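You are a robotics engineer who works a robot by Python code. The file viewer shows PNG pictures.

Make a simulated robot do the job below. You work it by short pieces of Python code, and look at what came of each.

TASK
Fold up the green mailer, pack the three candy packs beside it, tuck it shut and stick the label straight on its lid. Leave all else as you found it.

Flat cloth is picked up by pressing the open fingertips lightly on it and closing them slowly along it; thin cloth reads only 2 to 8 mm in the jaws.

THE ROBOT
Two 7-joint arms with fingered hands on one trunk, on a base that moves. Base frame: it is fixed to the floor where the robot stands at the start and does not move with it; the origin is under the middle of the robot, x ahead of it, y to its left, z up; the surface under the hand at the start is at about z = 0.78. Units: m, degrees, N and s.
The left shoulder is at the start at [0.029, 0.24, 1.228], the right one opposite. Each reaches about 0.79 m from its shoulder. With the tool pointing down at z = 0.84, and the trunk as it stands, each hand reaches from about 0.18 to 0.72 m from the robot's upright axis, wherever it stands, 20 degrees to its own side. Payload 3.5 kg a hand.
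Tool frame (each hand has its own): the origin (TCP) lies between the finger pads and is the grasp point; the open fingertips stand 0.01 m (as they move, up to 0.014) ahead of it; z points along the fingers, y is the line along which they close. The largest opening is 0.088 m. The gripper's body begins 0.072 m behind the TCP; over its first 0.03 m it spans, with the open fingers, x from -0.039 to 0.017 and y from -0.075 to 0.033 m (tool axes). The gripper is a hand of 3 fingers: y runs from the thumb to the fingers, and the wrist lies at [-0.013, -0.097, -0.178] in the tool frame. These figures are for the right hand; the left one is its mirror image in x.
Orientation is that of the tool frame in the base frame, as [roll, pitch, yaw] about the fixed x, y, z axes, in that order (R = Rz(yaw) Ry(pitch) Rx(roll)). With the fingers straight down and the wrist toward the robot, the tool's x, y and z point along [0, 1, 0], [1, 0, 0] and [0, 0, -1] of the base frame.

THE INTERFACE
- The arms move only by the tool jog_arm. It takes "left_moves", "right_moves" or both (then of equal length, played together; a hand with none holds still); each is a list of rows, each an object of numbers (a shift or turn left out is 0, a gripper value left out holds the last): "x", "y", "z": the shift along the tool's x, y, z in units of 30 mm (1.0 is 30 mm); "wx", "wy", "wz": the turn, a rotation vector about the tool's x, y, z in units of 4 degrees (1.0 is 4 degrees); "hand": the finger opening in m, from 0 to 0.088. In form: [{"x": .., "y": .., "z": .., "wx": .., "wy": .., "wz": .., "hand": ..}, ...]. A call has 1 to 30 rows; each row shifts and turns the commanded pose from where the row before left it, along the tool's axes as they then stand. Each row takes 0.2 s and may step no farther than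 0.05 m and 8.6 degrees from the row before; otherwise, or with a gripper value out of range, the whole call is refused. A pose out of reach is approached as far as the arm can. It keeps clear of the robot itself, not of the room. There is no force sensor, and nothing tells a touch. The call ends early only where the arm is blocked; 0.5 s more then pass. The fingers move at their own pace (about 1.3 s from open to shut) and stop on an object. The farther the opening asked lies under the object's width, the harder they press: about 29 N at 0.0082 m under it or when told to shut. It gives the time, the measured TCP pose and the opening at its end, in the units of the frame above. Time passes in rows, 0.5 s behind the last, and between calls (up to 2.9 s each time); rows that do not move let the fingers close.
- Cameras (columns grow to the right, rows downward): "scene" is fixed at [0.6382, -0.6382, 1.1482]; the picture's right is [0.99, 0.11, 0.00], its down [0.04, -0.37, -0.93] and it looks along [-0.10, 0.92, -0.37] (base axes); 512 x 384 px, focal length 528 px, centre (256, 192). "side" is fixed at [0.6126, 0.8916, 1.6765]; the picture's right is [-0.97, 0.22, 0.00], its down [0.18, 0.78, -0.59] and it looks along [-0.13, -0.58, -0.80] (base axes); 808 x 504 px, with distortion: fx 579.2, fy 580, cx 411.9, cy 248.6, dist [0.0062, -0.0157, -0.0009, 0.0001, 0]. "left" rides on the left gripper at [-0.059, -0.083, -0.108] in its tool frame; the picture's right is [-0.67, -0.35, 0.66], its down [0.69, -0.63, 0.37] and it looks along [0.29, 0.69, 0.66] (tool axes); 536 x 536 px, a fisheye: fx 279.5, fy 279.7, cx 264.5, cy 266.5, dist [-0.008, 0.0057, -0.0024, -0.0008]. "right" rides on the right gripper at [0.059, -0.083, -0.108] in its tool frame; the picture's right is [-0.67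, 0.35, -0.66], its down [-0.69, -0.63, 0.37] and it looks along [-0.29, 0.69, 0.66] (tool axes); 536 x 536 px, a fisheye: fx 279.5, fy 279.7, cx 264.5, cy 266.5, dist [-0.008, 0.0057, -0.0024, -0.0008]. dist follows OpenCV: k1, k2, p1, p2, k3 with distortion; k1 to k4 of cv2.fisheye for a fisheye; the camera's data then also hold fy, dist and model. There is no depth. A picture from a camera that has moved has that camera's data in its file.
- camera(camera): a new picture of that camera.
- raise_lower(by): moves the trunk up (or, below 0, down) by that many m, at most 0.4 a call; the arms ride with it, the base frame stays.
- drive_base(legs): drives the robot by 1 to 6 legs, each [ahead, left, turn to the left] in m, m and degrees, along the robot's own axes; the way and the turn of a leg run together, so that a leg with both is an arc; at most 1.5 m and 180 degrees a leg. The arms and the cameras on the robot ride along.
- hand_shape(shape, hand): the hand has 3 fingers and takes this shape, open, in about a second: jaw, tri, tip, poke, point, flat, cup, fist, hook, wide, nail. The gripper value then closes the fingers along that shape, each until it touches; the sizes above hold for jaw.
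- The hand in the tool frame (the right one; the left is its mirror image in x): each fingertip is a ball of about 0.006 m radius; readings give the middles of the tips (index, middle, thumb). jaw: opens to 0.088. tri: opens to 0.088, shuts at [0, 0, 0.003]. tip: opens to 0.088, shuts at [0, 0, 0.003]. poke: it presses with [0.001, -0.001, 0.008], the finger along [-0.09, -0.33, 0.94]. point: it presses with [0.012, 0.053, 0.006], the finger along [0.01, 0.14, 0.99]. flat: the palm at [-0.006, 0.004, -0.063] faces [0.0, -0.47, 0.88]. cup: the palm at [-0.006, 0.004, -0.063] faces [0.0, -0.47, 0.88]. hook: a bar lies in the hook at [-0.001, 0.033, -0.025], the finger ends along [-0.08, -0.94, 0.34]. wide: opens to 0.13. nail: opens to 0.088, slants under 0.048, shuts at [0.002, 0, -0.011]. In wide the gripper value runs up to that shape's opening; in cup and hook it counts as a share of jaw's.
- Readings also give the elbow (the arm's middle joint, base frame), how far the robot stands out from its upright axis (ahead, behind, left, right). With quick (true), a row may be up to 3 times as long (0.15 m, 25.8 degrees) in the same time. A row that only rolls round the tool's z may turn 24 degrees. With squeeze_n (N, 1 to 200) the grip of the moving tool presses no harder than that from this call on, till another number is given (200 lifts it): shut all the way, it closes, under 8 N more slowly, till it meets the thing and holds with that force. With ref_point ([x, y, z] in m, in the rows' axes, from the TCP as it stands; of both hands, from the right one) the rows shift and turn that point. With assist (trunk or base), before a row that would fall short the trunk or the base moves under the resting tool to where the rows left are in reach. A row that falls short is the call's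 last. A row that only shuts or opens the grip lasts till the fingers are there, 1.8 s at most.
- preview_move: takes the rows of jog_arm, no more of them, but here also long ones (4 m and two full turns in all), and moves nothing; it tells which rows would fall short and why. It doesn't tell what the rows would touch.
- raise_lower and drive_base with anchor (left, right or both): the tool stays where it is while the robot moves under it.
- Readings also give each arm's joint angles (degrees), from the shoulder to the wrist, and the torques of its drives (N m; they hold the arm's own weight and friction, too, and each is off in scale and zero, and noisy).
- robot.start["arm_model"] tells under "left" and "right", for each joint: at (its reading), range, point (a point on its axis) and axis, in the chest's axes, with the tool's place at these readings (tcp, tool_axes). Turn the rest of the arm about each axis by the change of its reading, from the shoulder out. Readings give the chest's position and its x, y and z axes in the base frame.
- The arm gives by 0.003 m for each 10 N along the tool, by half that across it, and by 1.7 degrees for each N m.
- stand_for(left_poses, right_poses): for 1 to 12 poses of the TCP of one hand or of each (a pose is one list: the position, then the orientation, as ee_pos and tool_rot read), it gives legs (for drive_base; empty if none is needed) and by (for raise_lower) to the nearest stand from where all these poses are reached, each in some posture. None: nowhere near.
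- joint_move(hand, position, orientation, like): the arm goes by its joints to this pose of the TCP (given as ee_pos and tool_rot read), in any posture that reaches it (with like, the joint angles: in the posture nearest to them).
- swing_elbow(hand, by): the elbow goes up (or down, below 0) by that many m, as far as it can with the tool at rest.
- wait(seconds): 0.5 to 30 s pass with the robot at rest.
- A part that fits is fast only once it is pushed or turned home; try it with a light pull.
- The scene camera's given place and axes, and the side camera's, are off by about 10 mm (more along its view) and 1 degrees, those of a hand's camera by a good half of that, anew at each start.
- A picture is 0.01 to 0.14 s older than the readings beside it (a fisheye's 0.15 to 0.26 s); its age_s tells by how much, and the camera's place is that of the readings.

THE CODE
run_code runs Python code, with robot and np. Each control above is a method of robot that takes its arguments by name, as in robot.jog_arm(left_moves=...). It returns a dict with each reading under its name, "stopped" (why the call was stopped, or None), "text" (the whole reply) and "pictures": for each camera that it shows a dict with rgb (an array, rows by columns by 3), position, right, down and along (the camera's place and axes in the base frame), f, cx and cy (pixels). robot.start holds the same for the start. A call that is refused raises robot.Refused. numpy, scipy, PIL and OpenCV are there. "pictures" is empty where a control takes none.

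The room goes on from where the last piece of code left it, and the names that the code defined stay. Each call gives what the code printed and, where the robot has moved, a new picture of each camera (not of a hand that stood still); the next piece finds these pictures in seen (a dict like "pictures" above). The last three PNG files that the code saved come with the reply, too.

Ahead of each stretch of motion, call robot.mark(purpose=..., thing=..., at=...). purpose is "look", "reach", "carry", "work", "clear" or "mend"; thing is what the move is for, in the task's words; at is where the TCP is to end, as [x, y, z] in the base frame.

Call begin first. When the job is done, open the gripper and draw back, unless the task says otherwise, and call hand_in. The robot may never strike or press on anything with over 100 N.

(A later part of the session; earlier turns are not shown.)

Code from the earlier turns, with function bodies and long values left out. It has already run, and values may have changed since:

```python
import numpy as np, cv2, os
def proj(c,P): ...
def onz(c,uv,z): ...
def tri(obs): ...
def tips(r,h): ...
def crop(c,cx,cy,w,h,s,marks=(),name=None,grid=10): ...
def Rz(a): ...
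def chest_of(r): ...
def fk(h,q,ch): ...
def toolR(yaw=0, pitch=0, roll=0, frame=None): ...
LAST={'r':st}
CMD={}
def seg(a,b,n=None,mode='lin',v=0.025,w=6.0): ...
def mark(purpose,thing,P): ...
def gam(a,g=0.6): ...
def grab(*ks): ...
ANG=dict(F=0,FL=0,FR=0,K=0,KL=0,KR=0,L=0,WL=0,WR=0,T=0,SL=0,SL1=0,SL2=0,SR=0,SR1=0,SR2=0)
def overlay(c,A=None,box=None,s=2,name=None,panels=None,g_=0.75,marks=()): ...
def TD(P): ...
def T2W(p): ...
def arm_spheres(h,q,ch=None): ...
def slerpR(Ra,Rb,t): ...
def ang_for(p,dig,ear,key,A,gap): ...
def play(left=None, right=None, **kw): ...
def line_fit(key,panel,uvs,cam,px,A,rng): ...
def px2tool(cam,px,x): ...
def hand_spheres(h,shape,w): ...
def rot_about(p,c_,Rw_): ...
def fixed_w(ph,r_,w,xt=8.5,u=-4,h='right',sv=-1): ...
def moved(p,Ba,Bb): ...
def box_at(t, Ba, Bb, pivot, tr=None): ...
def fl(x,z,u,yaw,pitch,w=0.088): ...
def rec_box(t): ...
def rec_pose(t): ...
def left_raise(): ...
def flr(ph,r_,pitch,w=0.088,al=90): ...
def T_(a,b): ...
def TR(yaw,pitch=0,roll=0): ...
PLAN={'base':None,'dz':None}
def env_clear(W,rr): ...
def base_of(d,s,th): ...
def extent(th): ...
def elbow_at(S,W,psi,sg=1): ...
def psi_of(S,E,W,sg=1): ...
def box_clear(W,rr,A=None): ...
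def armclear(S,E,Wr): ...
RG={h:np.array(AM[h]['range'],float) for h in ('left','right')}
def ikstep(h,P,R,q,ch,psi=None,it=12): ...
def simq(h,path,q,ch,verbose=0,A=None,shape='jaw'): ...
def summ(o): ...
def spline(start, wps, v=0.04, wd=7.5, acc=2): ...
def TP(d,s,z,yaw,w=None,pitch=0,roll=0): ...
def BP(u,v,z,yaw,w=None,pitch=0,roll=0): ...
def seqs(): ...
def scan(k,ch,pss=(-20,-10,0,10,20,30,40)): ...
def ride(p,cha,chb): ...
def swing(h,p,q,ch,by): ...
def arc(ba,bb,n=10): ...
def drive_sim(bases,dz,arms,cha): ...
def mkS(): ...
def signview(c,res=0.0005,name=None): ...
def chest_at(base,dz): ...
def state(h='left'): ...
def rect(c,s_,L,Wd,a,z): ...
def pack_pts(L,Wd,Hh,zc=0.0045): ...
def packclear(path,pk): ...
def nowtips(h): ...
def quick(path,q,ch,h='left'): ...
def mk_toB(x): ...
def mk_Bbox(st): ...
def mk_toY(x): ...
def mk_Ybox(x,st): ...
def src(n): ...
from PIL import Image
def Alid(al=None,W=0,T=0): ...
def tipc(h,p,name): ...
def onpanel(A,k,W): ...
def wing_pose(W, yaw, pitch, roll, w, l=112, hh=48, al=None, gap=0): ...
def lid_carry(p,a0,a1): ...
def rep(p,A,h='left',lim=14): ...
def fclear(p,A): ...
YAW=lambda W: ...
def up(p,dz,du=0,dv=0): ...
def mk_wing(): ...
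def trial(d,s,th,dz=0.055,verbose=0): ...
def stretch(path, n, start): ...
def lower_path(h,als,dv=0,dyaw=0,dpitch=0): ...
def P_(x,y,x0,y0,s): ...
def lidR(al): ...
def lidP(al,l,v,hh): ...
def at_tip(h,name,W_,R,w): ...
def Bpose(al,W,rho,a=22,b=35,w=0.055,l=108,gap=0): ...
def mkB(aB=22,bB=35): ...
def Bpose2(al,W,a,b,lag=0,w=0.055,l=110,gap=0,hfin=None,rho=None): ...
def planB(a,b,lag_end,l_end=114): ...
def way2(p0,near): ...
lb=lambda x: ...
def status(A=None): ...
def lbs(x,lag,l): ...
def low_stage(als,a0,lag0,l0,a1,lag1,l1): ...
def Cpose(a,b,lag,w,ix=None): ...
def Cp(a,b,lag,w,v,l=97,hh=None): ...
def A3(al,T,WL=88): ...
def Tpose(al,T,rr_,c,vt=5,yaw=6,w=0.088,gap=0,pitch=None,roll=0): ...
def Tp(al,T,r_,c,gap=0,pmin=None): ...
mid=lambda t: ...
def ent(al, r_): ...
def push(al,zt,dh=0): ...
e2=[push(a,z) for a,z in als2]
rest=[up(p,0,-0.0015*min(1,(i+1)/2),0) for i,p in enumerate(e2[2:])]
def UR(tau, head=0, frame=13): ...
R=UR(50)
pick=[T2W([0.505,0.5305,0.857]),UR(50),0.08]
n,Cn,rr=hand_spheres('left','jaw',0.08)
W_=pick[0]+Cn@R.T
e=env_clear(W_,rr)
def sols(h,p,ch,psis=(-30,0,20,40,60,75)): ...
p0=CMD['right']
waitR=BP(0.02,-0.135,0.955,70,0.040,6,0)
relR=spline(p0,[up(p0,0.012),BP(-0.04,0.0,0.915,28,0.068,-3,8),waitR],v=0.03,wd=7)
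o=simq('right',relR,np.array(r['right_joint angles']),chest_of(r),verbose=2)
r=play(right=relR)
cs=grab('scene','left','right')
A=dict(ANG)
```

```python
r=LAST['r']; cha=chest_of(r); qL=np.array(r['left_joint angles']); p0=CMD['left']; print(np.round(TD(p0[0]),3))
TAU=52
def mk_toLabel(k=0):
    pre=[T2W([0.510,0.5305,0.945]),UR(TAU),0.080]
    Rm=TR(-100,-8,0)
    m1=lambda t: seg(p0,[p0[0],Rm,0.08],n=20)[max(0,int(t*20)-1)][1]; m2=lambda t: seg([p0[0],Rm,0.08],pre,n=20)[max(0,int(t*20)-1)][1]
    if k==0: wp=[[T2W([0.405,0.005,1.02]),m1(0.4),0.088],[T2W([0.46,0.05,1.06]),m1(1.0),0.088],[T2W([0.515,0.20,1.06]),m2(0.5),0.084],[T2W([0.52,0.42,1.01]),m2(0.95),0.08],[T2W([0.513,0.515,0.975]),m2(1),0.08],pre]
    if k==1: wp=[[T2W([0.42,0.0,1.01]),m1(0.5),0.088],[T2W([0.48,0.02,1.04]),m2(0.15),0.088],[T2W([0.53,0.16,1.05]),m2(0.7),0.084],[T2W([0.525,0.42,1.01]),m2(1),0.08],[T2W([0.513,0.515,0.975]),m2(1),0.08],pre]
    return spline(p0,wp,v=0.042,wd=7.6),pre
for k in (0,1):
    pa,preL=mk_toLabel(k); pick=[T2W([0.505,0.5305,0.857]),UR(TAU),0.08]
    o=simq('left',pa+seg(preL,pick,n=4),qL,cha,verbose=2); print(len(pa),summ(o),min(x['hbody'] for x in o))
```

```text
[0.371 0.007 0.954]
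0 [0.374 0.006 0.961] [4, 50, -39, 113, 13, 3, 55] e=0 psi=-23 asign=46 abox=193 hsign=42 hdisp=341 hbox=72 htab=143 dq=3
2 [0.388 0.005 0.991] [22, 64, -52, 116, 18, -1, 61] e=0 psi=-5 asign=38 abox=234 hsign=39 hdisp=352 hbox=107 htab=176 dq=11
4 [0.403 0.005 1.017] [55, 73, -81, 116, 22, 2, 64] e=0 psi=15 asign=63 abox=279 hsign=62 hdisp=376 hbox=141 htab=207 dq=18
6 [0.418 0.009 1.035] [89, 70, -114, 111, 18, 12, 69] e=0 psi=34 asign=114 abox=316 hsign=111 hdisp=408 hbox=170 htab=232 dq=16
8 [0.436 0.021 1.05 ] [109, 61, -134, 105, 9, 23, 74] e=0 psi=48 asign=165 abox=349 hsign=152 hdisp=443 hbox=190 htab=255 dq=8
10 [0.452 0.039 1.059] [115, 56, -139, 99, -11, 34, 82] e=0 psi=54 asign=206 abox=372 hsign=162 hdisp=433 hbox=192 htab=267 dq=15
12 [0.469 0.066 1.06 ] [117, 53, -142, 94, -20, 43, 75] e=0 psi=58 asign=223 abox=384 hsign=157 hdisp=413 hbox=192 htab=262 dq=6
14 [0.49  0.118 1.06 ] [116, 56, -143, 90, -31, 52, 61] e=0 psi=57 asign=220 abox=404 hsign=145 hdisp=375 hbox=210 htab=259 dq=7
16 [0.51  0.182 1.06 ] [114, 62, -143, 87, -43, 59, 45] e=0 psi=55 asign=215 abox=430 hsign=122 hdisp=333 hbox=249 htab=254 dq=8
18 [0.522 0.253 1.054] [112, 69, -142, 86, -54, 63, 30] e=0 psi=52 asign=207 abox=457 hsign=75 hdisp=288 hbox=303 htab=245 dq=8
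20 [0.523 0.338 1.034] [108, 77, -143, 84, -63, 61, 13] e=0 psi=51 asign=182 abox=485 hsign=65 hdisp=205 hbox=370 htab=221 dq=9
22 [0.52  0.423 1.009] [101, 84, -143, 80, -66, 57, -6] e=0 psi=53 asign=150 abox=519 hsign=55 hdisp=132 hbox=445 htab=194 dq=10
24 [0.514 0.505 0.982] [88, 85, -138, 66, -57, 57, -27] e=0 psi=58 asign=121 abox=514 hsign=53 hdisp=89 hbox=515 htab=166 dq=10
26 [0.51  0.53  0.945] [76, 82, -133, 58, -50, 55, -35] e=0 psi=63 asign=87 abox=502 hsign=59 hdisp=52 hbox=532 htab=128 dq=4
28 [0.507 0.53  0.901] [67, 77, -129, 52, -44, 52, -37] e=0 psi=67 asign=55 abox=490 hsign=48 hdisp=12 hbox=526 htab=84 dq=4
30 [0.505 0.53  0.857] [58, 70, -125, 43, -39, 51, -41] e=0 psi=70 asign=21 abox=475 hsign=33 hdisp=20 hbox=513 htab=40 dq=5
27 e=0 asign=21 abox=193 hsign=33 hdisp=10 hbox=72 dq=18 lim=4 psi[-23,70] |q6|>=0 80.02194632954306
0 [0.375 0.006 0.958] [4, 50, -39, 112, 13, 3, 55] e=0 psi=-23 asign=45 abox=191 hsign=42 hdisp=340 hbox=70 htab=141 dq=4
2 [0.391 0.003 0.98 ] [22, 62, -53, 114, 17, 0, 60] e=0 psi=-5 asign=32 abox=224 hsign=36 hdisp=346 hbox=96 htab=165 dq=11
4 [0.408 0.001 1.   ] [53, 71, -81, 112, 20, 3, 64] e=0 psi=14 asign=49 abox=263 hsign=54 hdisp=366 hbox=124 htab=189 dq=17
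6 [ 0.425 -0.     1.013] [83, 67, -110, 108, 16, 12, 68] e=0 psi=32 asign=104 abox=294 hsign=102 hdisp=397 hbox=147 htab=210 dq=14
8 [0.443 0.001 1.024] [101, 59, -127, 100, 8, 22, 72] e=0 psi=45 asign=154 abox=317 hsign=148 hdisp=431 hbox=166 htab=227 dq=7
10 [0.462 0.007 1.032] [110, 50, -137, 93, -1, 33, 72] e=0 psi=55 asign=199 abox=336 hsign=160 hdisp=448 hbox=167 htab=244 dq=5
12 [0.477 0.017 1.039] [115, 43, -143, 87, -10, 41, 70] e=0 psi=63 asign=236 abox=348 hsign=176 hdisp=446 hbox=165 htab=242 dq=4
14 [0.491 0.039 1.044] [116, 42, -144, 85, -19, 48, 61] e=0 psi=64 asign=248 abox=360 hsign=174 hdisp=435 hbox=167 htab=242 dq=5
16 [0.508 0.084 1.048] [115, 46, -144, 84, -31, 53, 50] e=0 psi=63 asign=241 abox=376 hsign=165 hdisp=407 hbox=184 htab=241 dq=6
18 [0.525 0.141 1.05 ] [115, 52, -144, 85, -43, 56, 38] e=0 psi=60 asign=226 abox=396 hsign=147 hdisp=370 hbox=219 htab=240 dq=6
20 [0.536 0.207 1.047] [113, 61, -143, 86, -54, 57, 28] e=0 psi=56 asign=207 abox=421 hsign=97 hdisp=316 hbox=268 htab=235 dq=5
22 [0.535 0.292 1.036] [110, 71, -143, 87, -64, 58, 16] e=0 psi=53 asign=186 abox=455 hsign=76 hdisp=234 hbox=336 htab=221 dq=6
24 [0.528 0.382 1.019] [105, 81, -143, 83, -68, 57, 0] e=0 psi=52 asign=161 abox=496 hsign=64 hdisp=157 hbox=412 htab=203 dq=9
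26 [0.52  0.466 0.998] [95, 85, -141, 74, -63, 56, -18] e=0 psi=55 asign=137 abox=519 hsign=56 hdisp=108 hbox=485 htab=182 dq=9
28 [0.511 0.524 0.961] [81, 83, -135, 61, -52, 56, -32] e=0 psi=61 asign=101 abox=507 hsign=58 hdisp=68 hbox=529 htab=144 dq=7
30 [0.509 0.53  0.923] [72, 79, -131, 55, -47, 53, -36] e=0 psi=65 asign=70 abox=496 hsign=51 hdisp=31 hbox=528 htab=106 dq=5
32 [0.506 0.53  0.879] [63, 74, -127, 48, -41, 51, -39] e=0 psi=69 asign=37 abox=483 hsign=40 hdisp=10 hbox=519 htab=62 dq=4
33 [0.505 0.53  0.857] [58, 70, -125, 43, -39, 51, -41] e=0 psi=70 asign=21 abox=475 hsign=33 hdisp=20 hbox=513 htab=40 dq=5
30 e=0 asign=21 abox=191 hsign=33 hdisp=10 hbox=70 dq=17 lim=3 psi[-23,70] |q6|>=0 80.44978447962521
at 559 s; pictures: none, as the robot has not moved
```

```python
preL=[T2W([0.510,0.5305,0.945]),UR(TAU),0.080]; Rm=TR(-100,-8,0)
m1=lambda t: seg(p0,[p0[0],Rm,0.08],n=20)[max(0,int(t*20)-1)][1]; m2=lambda t: seg([p0[0],Rm,0.08],preL,n=20)[max(0,int(t*20)-1)][1]
wp=[[T2W([0.388,-0.012,1.025]),m1(0.35),0.088],[T2W([0.455,0.035,1.06]),m1(1.0),0.088],[T2W([0.515,0.20,1.055]),m2(0.5),0.088],[T2W([0.521,0.42,1.01]),m2(0.95),0.08],[T2W([0.513,0.515,0.975]),m2(1),0.08],preL]
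pa=spline(p0,wp,v=0.042,wd=7.6)
o=simq('left',pa,qL,cha); print(len(pa),summ(o),[round(x['asign']) for x in o[:6]],[round(x['hsign']) for x in o[:6]])
assert min(x['asign'] for x in o)>35 and min(x['hsign'] for x in o)>35
mark('reach','label',preL[0])
r=play(left=pa); state('left')
```

```text
27 e=0 asign=49 abox=192 hsign=46 hdisp=52 hbox=72 dq=19 lim=3 psi[-23,63] |q6|>=1 [49, 51, 51, 60, 79, 104] [46, 51, 56, 66, 83, 103]
t 565.6 stopped None base [-0.0268, -0.0229, -2.2]
  left B [-0.0203  0.6825  0.9425] [-142.2, -0.2, -77.2] w 0.0792 jaw q [68.1, 85.3, -117.1, 59.5, -62.3, 58.3, -30.7] elb [-0.2472  0.5302  1.3108]
  right B [ 0.0215 -0.1351  0.9547] [174.0, 0.1, 158.7] w 0.0397 jaw q [46.7, 60.8, -62.9, 104.2, 101.3, -43.9, -19.3] elb [-0.2033 -0.4462  1.1938]
  err left [-3.1  1.  -2.5] [-0.2  0.3  0. ] tipsB [[-0.0553, 0.6787, 0.9125], [-0.0512, 0.6655, 0.9124], [0.0154, 0.6919, 0.9691]]
0 [0.507 0.532 0.942] [68, 85, -117, 59, -62, 58, -31] e=0 psi=54 asign=84 abox=502 hsign=56 hdisp=50 hbox=533 htab=126 dq=0
elbow [0.25  0.441 1.311]
at 566 s; pictures: scene, left, side
```

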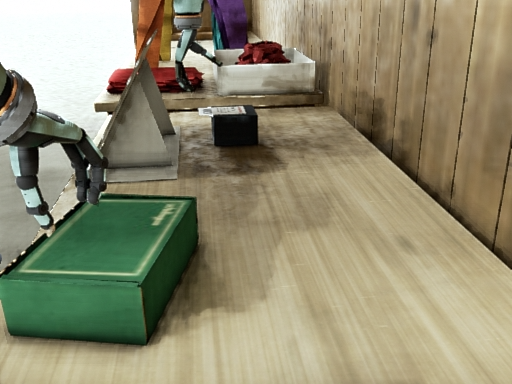

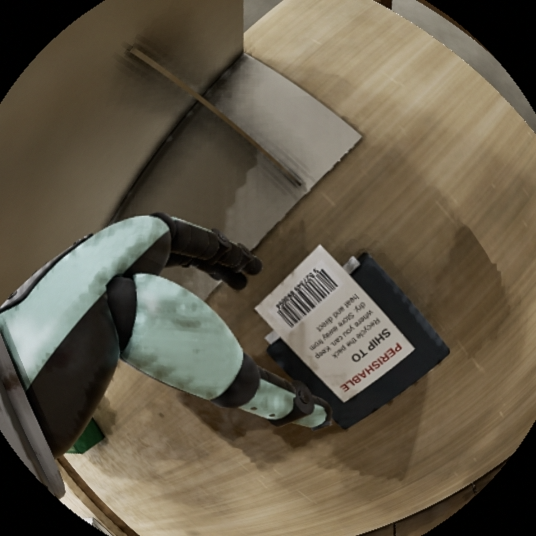

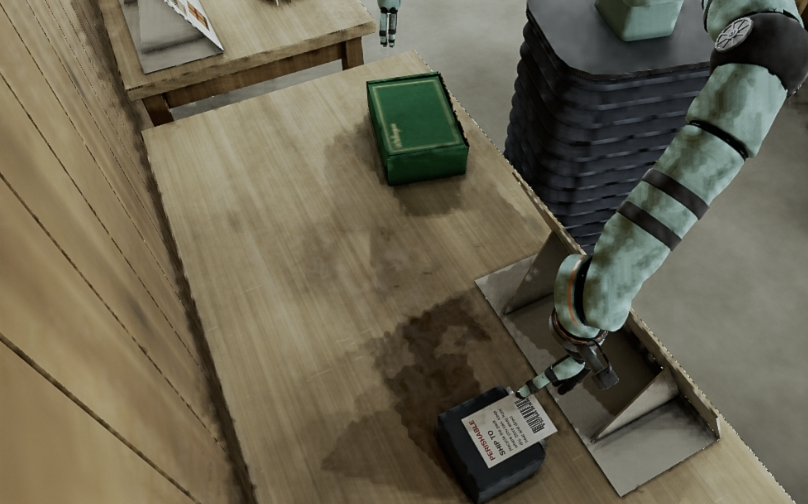

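```python
cs=grab('scene','left','side'); cl,sd,sc=cs['left'],cs['side'],cs['scene']
LC=[T2W([d,s,0.857]) for d,s in ((0.487,0.492),(0.487,0.569),(0.601,0.569),(0.601,0.492))]
Image.fromarray(gam(crop(cl,350,330,220,220,5,LC,grid=10),0.9)).save('o1.png')
SG=[T2W([0.39,s,1.045]) for s in (0.257,0.4,0.55,0.677)]
Image.fromarray(gam(crop(sd,590,380,300,240,4,LC+SG+list(tips(r,'left')),grid=20),0.8)).save('o2.png')
Image.fromarray(gam(crop(sc,200,70,140,140,7,LC+SG+list(tips(r,'left')),grid=10),0.9)).save('o3.png')
```

```text
at 566 s; pictures: o1.png, o2.png, o3.png
```

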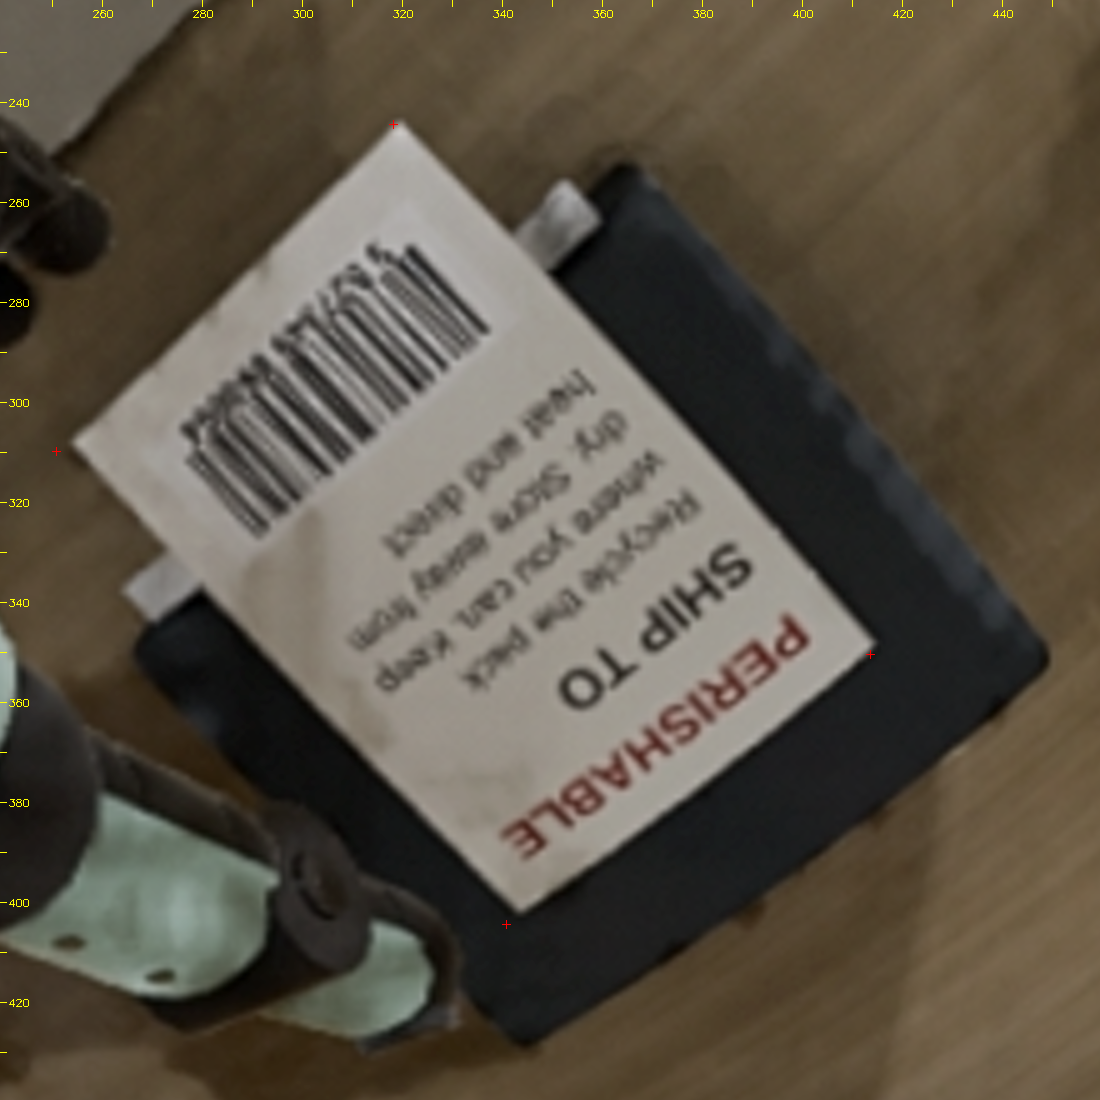

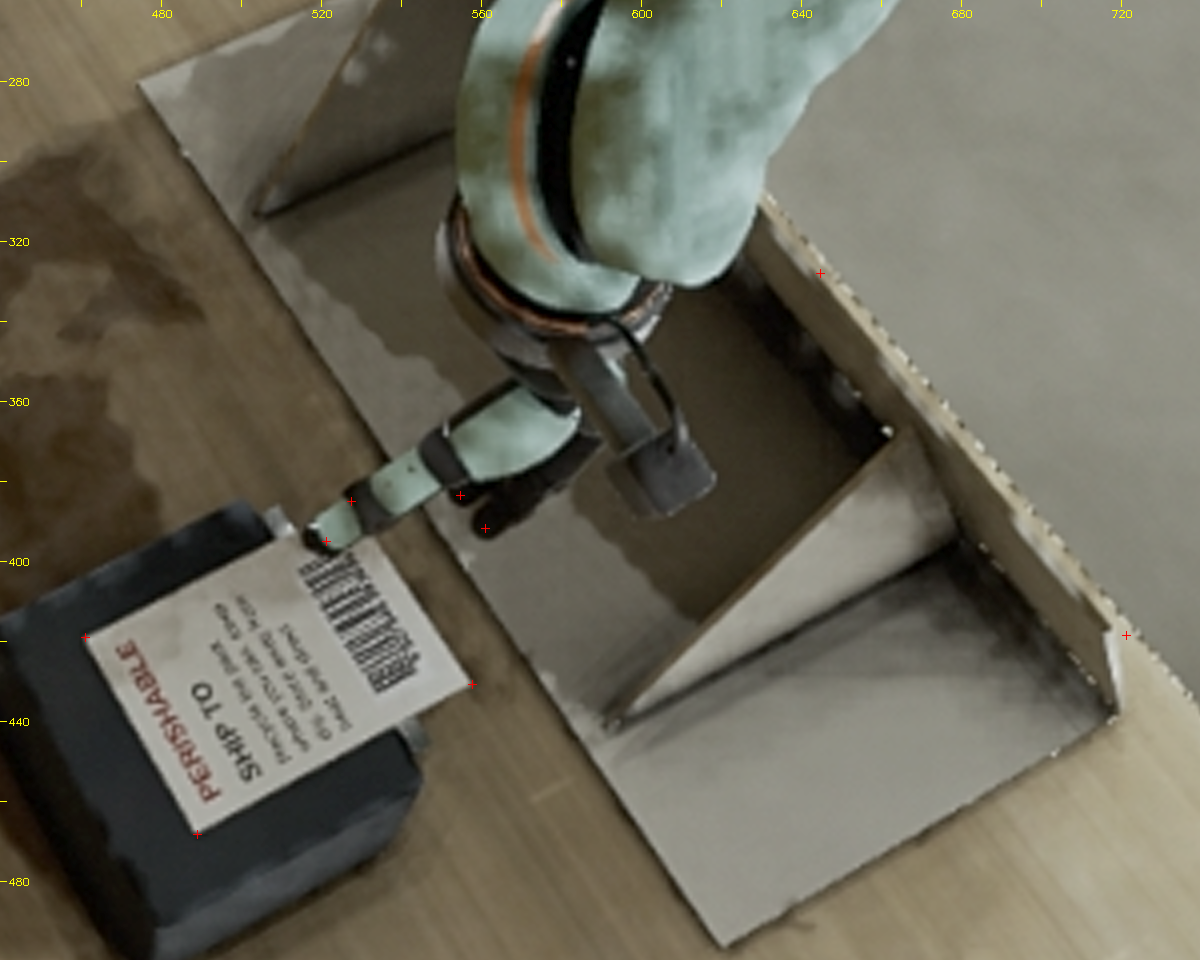

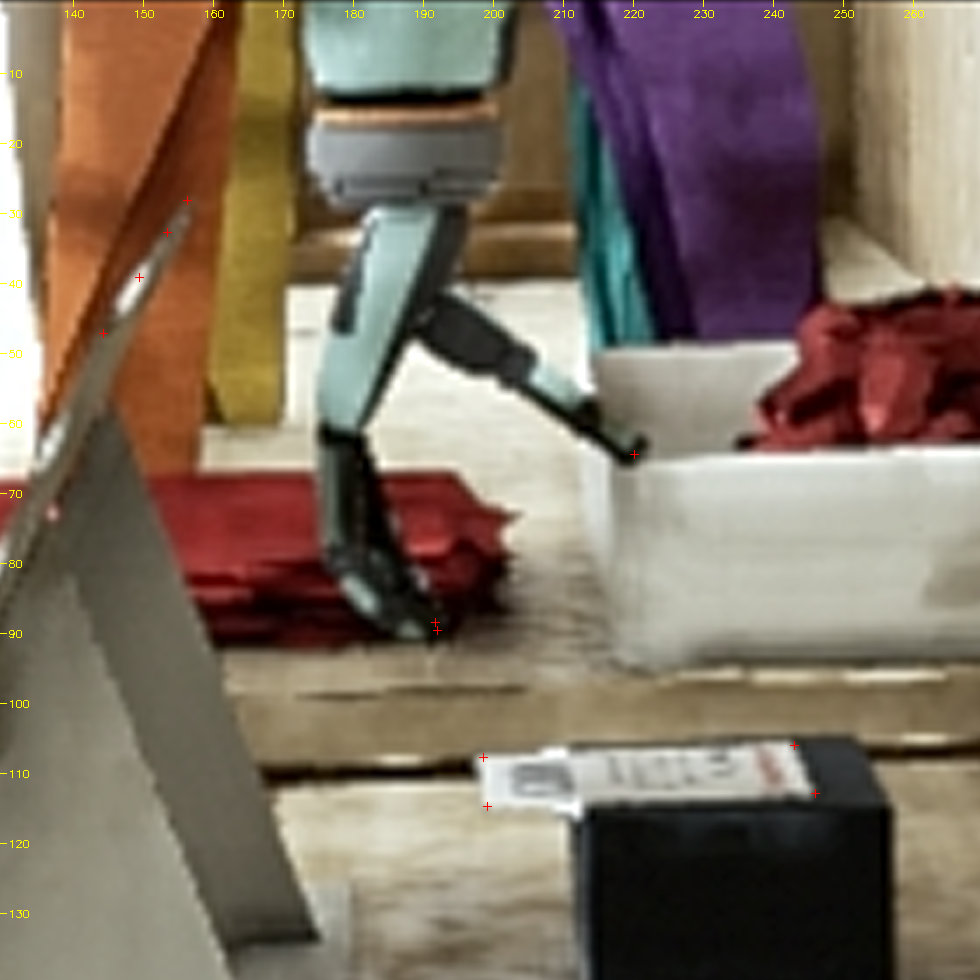

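```python
px_l=[P_(72,441,240,220,5),P_(400,121,240,220,5),P_(877,644,240,220,5),P_(521,914,240,220,5)]
px_s=[None,P_(472,684,440,260,4),P_(196,830,440,260,4),P_(85,635,440,260,4)]
for a,b in zip(px_l,px_s):
    print(np.round(TD(onz(cl,a,0.857)),4), None if b is None else np.round(TD(onz(sd,b,0.857)),4))
cha=chest_of(r); qL=np.array(r['left_joint angles'])
for tau in (52,55):
    pick=[T2W([0.505,0.5315,0.857]),UR(tau),0.08]; pa=seg(CMD['left'],pick,n=5)
    o=simq('left',pa,qL,cha); print(tau,summ(o),np.round(o[-1]['q']))
    q=o[-1]['q']; pts=fk('left',q,cha)[2]; print('  elbow',np.round(TD(pts[3]),3),'wrist',np.round(TD(pts[5]),3))
    L_=np.linspace(pts[3],pts[5],30); dd=np.hypot(TD(L_)[:,0]-0.391,TD(L_)[:,2]-1.046); print('  axis to top edge',np.round(dd.min()*1000),'at',np.round(np.linalg.norm(L_[dd.argmin()]-pts[5])*1000),'mm from wrist')
    q2=swing('left',CMD['left'],qL,cha,0.02); o=simq('left',pa,q2,cha); print('  elbow+20:',summ(o))
```

```text
[0.4876 0.4955 0.857 ] None
[0.4874 0.5702 0.857 ] [0.487 0.569 0.857]
[0.6005 0.571  0.857 ] [0.6006 0.5679 0.857 ]
[0.601  0.4953 0.857 ] [0.6005 0.4914 0.857 ]
52 e=0 asign=20 abox=477 hsign=33 hdisp=8 hbox=514 dq=4 lim=31 psi[55,60] |q6|>=53 [  53.   73. -112.   44.  -52.   53.  -36.]
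  elbow [0.272 0.419 1.237] wrist [0.472 0.519 1.057]
  axis to top edge 62.0 at 59.0 mm from wrist
  elbow+20: e=102 asign=7 abox=420 hsign=33 hdisp=8 hbox=514 dq=26 lim=3 psi[-88,-83] |q6|>=77
55 e=0 asign=27 abox=472 hsign=44 hdisp=10 hbox=516 dq=6 lim=30 psi[55,61] |q6|>=57 [  54.   70. -113.   39.  -53.   59.  -39.]
  elbow [0.278 0.41  1.228] wrist [0.482 0.519 1.058]
  axis to top edge 68.0 at 69.0 mm from wrist
  elbow+20: e=94 asign=10 abox=419 hsign=44 hdisp=10 hbox=516 dq=26 lim=3 psi[-88,-83] |q6|>=80
at 566 s; pictures: none, as the robot has not moved
```

```python
pick=[T2W([0.5065,0.5315,0.8585]),UR(52),0.08]
pa=spline(CMD['left'],[[T2W([0.5065,0.5315,0.90]),UR(52),0.08],pick],v=0.022)
mark('reach','label',pick[0])
r=play(left=pa); print(np.round(TD(r['left_ee_pos']),4),np.round(TD(tips(r,'left')),4)); state('left')
cs=grab('scene','left','side'); cl,sd,sc=cs['left'],cs['side'],cs['scene']
Image.fromarray(gam(crop(cl,330,330,260,260,4,LC+list(tips(r,'left')),grid=20),0.9)).save('o1.png')
Image.fromarray(gam(crop(sd,590,380,300,240,4,LC+SG+list(tips(r,'left')),grid=20),0.8)).save('o2.png')
Image.fromarray(gam(crop(sc,200,70,140,140,7,LC+SG+list(tips(r,'left')),grid=10),0.9)).save('o3.png')
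```

```text
t 567.8 stopped None base [-0.0268, -0.0229, -2.2]
  left B [-0.0238  0.6812  0.8566] [-142.2, -0.1, -77.0] w 0.0792 jaw q [53.3, 73.2, -111.1, 45.2, -53.2, 53.4, -35.8] elb [-0.2241  0.518   1.2367]
  right B [ 0.0215 -0.1351  0.9547] [174.0, 0.1, 158.7] w 0.0397 jaw q [46.7, 60.8, -62.9, 104.2, 101.3, -43.9, -19.3] elb [-0.2033 -0.4462  1.1938]
  err left [-2.9 -0.4 -1.9] [-0.2  0.1 -0.1] tipsB [[-0.0587, 0.6774, 0.8266], [-0.0546, 0.6642, 0.8265], [0.0119, 0.6907, 0.8832]]
[0.5035 0.5319 0.8566] [[0.4687 0.5368 0.8266]
 [0.4695 0.523  0.8265]
 [0.5404 0.5322 0.8832]]
0 [0.504 0.532 0.857] [53, 73, -111, 44, -53, 54, -36] e=0 psi=60 asign=19 abox=477 hsign=32 hdisp=20 hbox=514 htab=40 dq=1
elbow [0.269 0.423 1.237]
at 568 s; pictures: scene, left, side, o1.png, o2.png, o3.png
```

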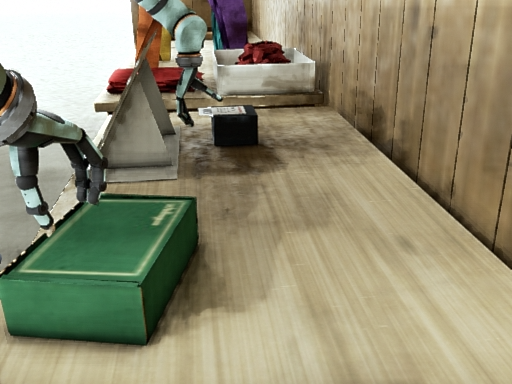

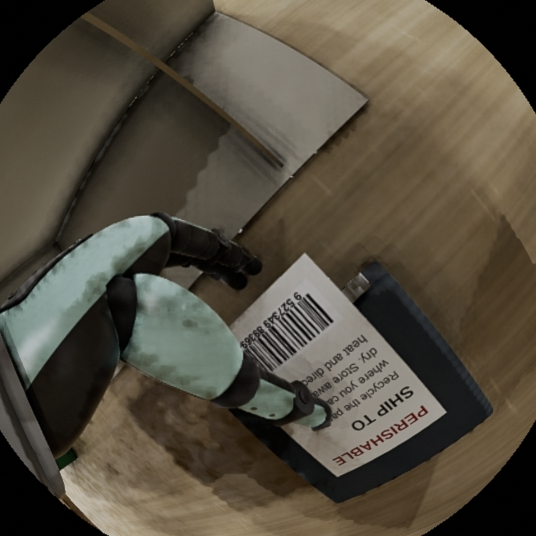

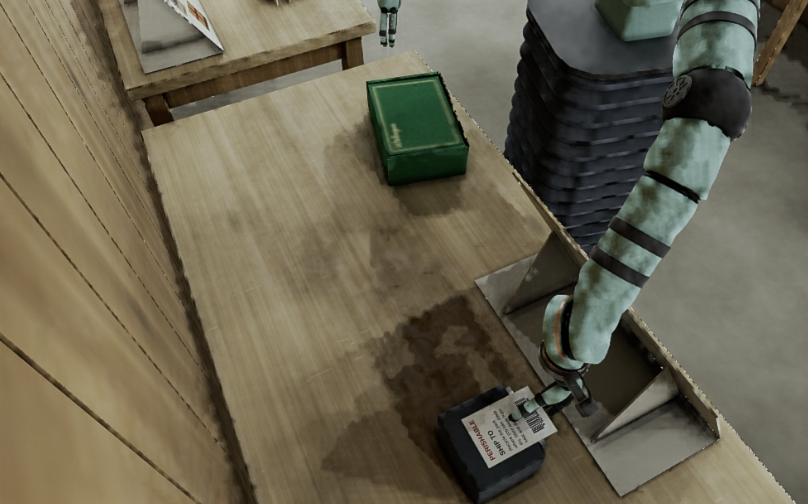

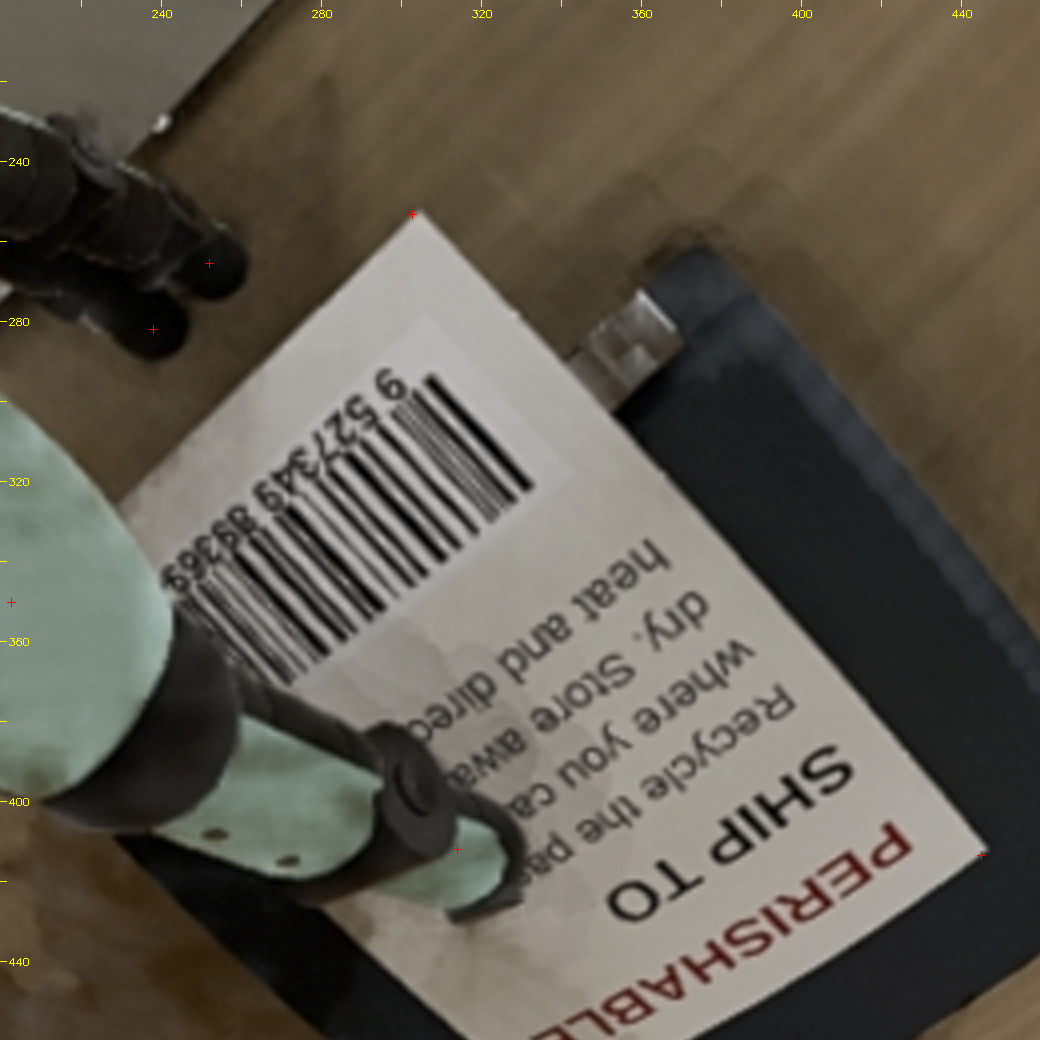

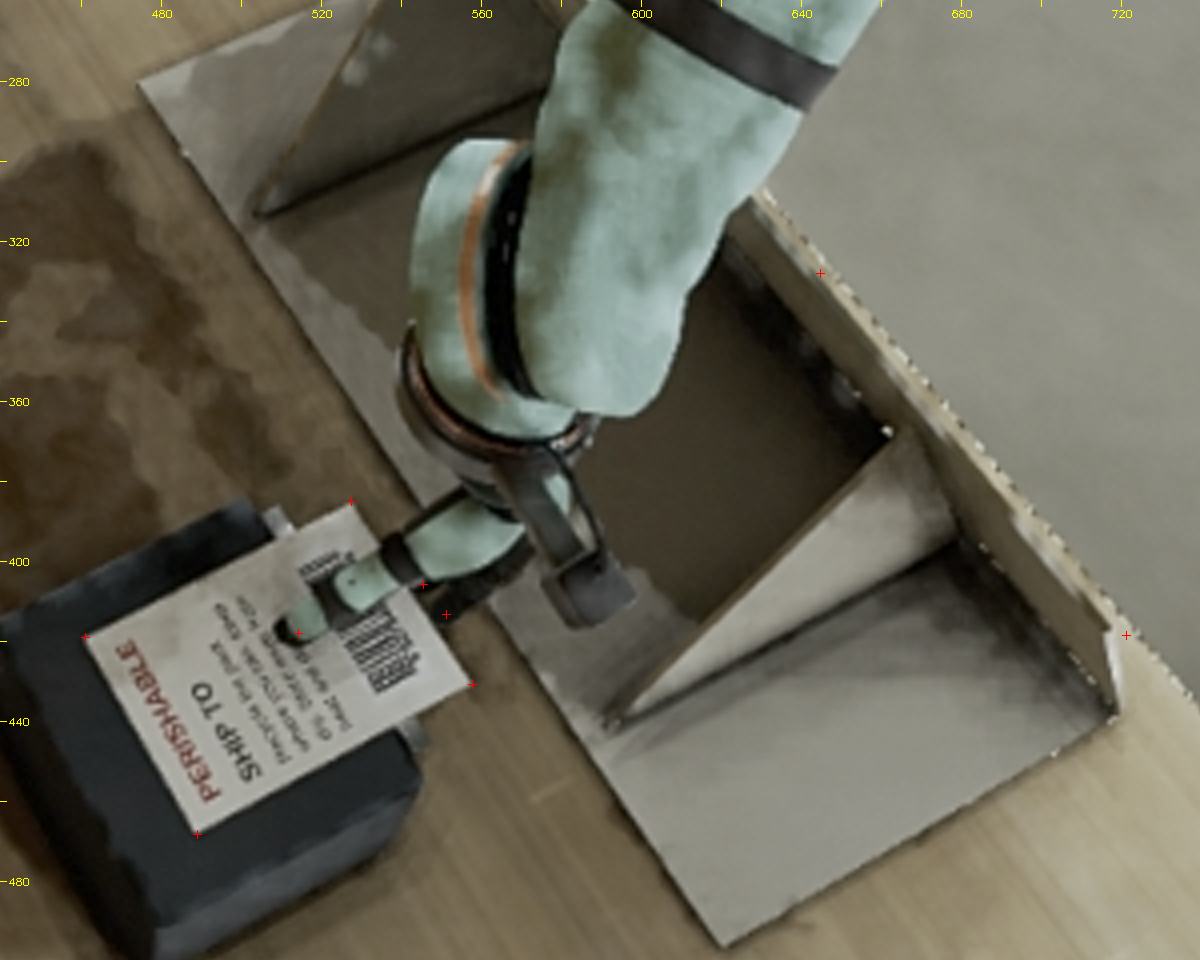

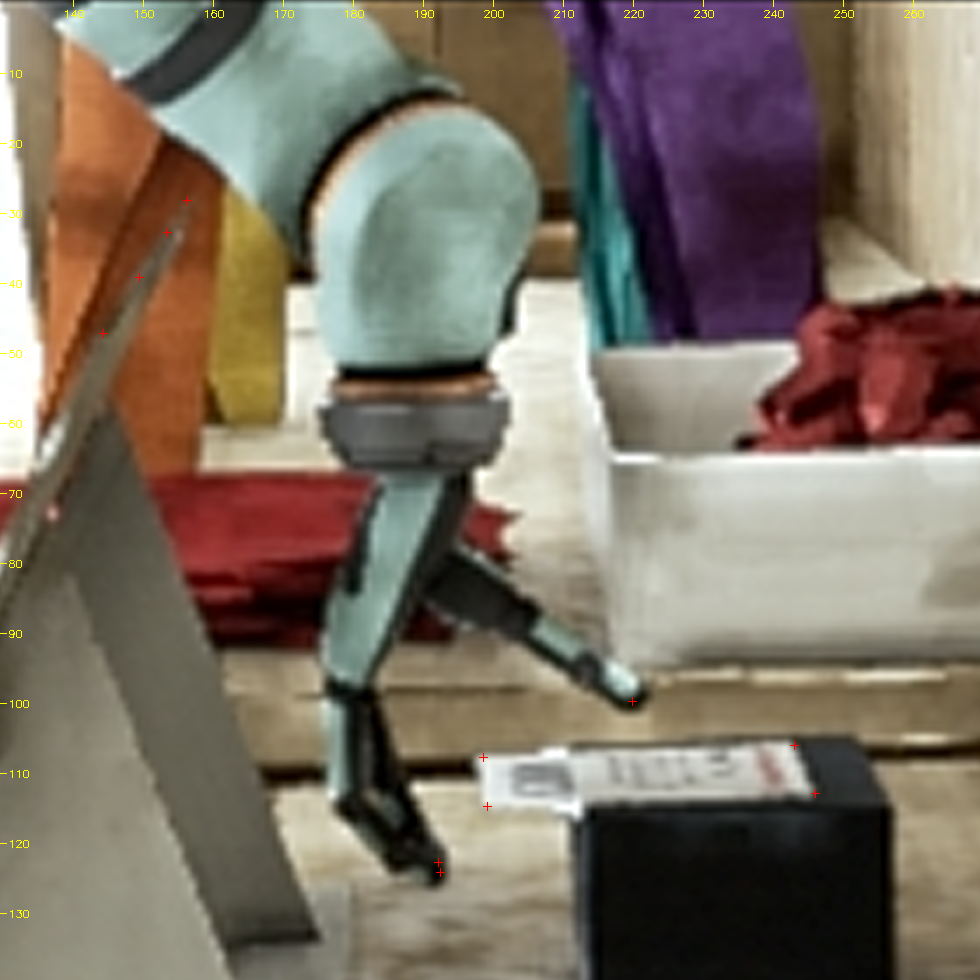

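```python
def labelview(c,z,d0=0.475,d1=0.615,s0=0.48,s1=0.59,res=0.000125):
    D,S=np.meshgrid(np.arange(d0,d1,res),np.arange(s1,s0,-res)); P=T2W(np.c_[D.ravel(),S.ravel(),np.full(D.size,z)]); uv=proj(c,P).astype(np.float32).reshape(*D.shape,2)
    im=cv2.remap(np.ascontiguousarray(c['rgb']),uv[...,0],uv[...,1],cv2.INTER_CUBIC)
    for d in np.arange(0.48,d1,0.01): x=int((d-d0)/res); cv2.line(im,(x,0),(x,12),(255,255,0),1); cv2.putText(im,f'{d*1000:.0f}',(x-14,26),0,0.45,(255,255,0),1)
    return im
Image.fromarray(labelview(cl,0.857)).save('o1.png')
for px in (P_(420,209,200,200,4),P_(515,315,200,200,4),P_(665,475,200,200,4),P_(988,850,200,200,4)): print(np.round(TD(onz(cl,px,0.857)),4))
print(np.round(TD(tri([cl,sd],[P_(420,209,200,200,4),P_(472,684,440,260,4)])[0] if isinstance(tri([cl,sd],[P_(420,209,200,200,4),P_(472,684,440,260,4)]),tuple) else tri([cl,sd],[P_(420,209,200,200,4),P_(472,684,440,260,4)])),4))
```

```text
Traceback (most recent call last):
  File "code269", line 6, in <module>
    Image.fromarray(labelview(cl,0.857)).save('o1.png')
                    ~~~~~~~~~^^^^^^^^^^
  File "code269", line 2, in labelview
    D,S=np.meshgrid(np.arange(d0,d1,res),np.arange(s1,s0,-res)); P=T2W(np.c_[D.ravel(),S.ravel(),np.full(D.size,z)]); uv=proj(c,P).astype(np.float32).reshape(*D.shape,2)
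                                                                   ~~~^^^^^^^^^^^^^^^^^^^^^^^^^^^^^^^^^^^^^^^^^^^^^^
  File "code27", line 2, in T2W
    def T2W(p): return Rz(13.0)@np.array(p,float)
                       ~~~~~~~~^~~~~~~~~~~~~~~~~~
ValueError: matmul: Input operand 1 has a mismatch in its core dimension 0, with gufunc signature (n?,k),(k,m?)->(n?,m?) (size 985600 is different from 3)
at 568 s; pictures: none, as the robot has not moved
```

```python
def labelview(c,z,d0=0.475,d1=0.615,s0=0.48,s1=0.59,res=0.000125):
    D,S=np.meshgrid(np.arange(d0,d1,res),np.arange(s1,s0,-res)); P=np.c_[D.ravel(),S.ravel(),np.full(D.size,z)]@Rz(13.0).T; uv=proj(c,P).astype(np.float32).reshape(*D.shape,2)
    im=cv2.remap(np.ascontiguousarray(c['rgb']),uv[...,0],uv[...,1],cv2.INTER_CUBIC)
    for d in np.arange(0.48,d1,0.01): x=int((d-d0)/res); cv2.line(im,(x,0),(x,12),(255,255,0),1); cv2.putText(im,f'{d*1000:.0f}',(x-14,26),0,0.45,(255,255,0),1)
    return im
Image.fromarray(labelview(cl,0.857)).save('o1.png')
for px in (P_(420,209,200,200,4),P_(515,315,200,200,4),P_(665,475,200,200,4),P_(988,850,200,200,4)): print(np.round(TD(onz(cl,px,0.857)),4))
```

```text
[0.4873 0.5701 0.857 ]
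[0.5033 0.5696 0.857 ]
[0.5287 0.5699 0.857 ]
[0.601  0.5701 0.857 ]
at 568 s; pictures: o1.png
```

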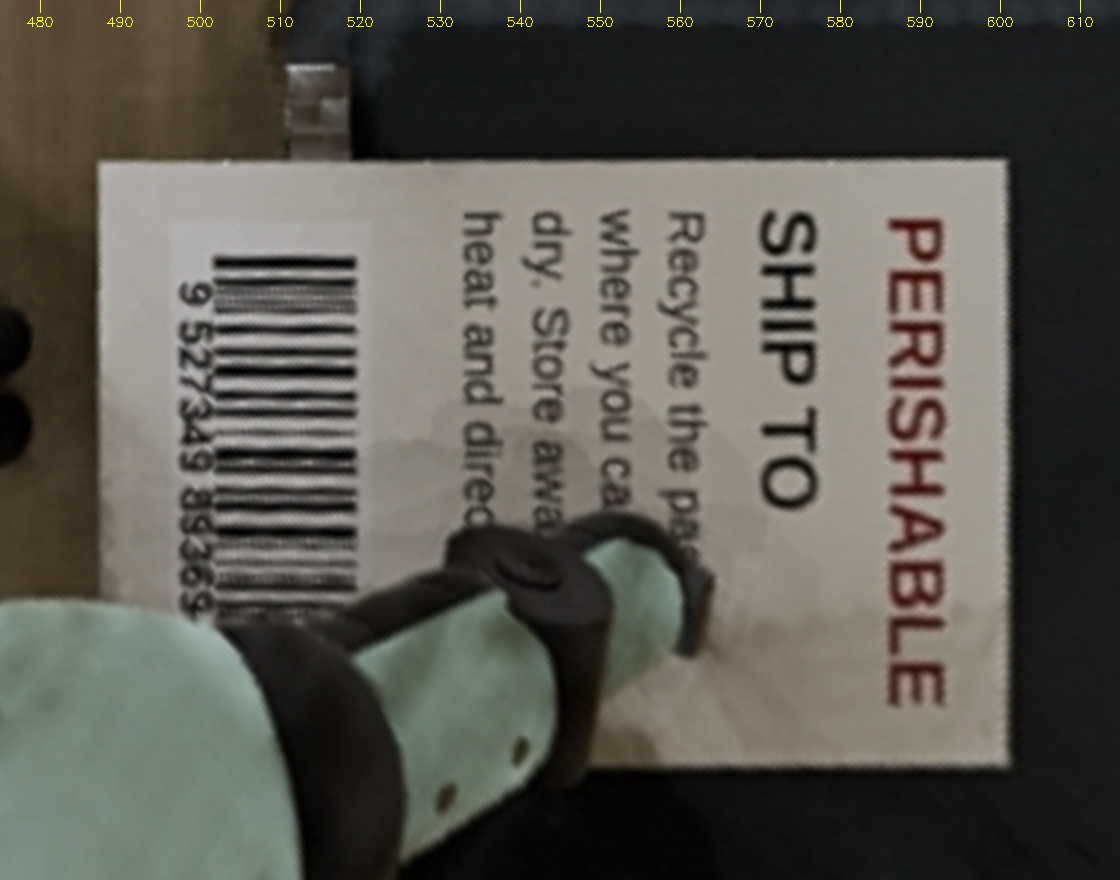

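```python
pk=[T2W([0.5070,0.5318,0.8605]),UR(52),0.08]
pa=[[pk[0],pk[1],w] for w in (0.066,0.052,0.038,0.028)]+[[pk[0],pk[1],0.0]]
mark('reach','label',pk[0])
r=play(left=pa,squeeze_n=7); print(np.round(TD(r['left_ee_pos']),4),np.round(TD(tips(r,'left')),4))
cs=grab('scene','left','side'); cl,sd,sc=cs['left'],cs['side'],cs['scene']
Image.fromarray(gam(crop(cl,330,350,280,280,4,LC+list(tips(r,'left')),grid=20),0.9)).save('o1.png')
Image.fromarray(gam(crop(sd,530,430,200,148,6,LC+list(tips(r,'left')),grid=20),0.8)).save('o2.png')
Image.fromarray(gam(crop(sc,215,105,100,80,10,LC+list(tips(r,'left')),grid=10),0.9)).save('o3.png')
```

```text
t 571.7 stopped None base [-0.0268, -0.0229, -2.2]
  left B [-0.023   0.6819  0.8609] [-142.2, -0.1, -76.9] w 0.0008 jaw q [53.7, 73.7, -111.2, 45.7, -53.5, 53.6, -35.7] elb [-0.2244  0.5156  1.2446]
  right B [ 0.0215 -0.1353  0.9547] [174.0, 0.1, 158.7] w 0.0397 jaw q [46.7, 60.8, -62.9, 104.1, 101.4, -43.9, -19.3] elb [-0.2033 -0.4462  1.1938]
  err left [-2.6 -0.1  0.4] [-0.2  0.  -0.1] tipsB [[-0.0285, 0.6858, 0.8533], [-0.0231, 0.6724, 0.8549], [-0.015, 0.6832, 0.8637]]
[0.5045 0.5324 0.8609] [[0.5001 0.5374 0.8533]
 [0.502  0.5231 0.8549]
 [0.5125 0.5316 0.8637]]
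at 572 s; pictures: scene, left, side, o1.png, o2.png, o3.png
```

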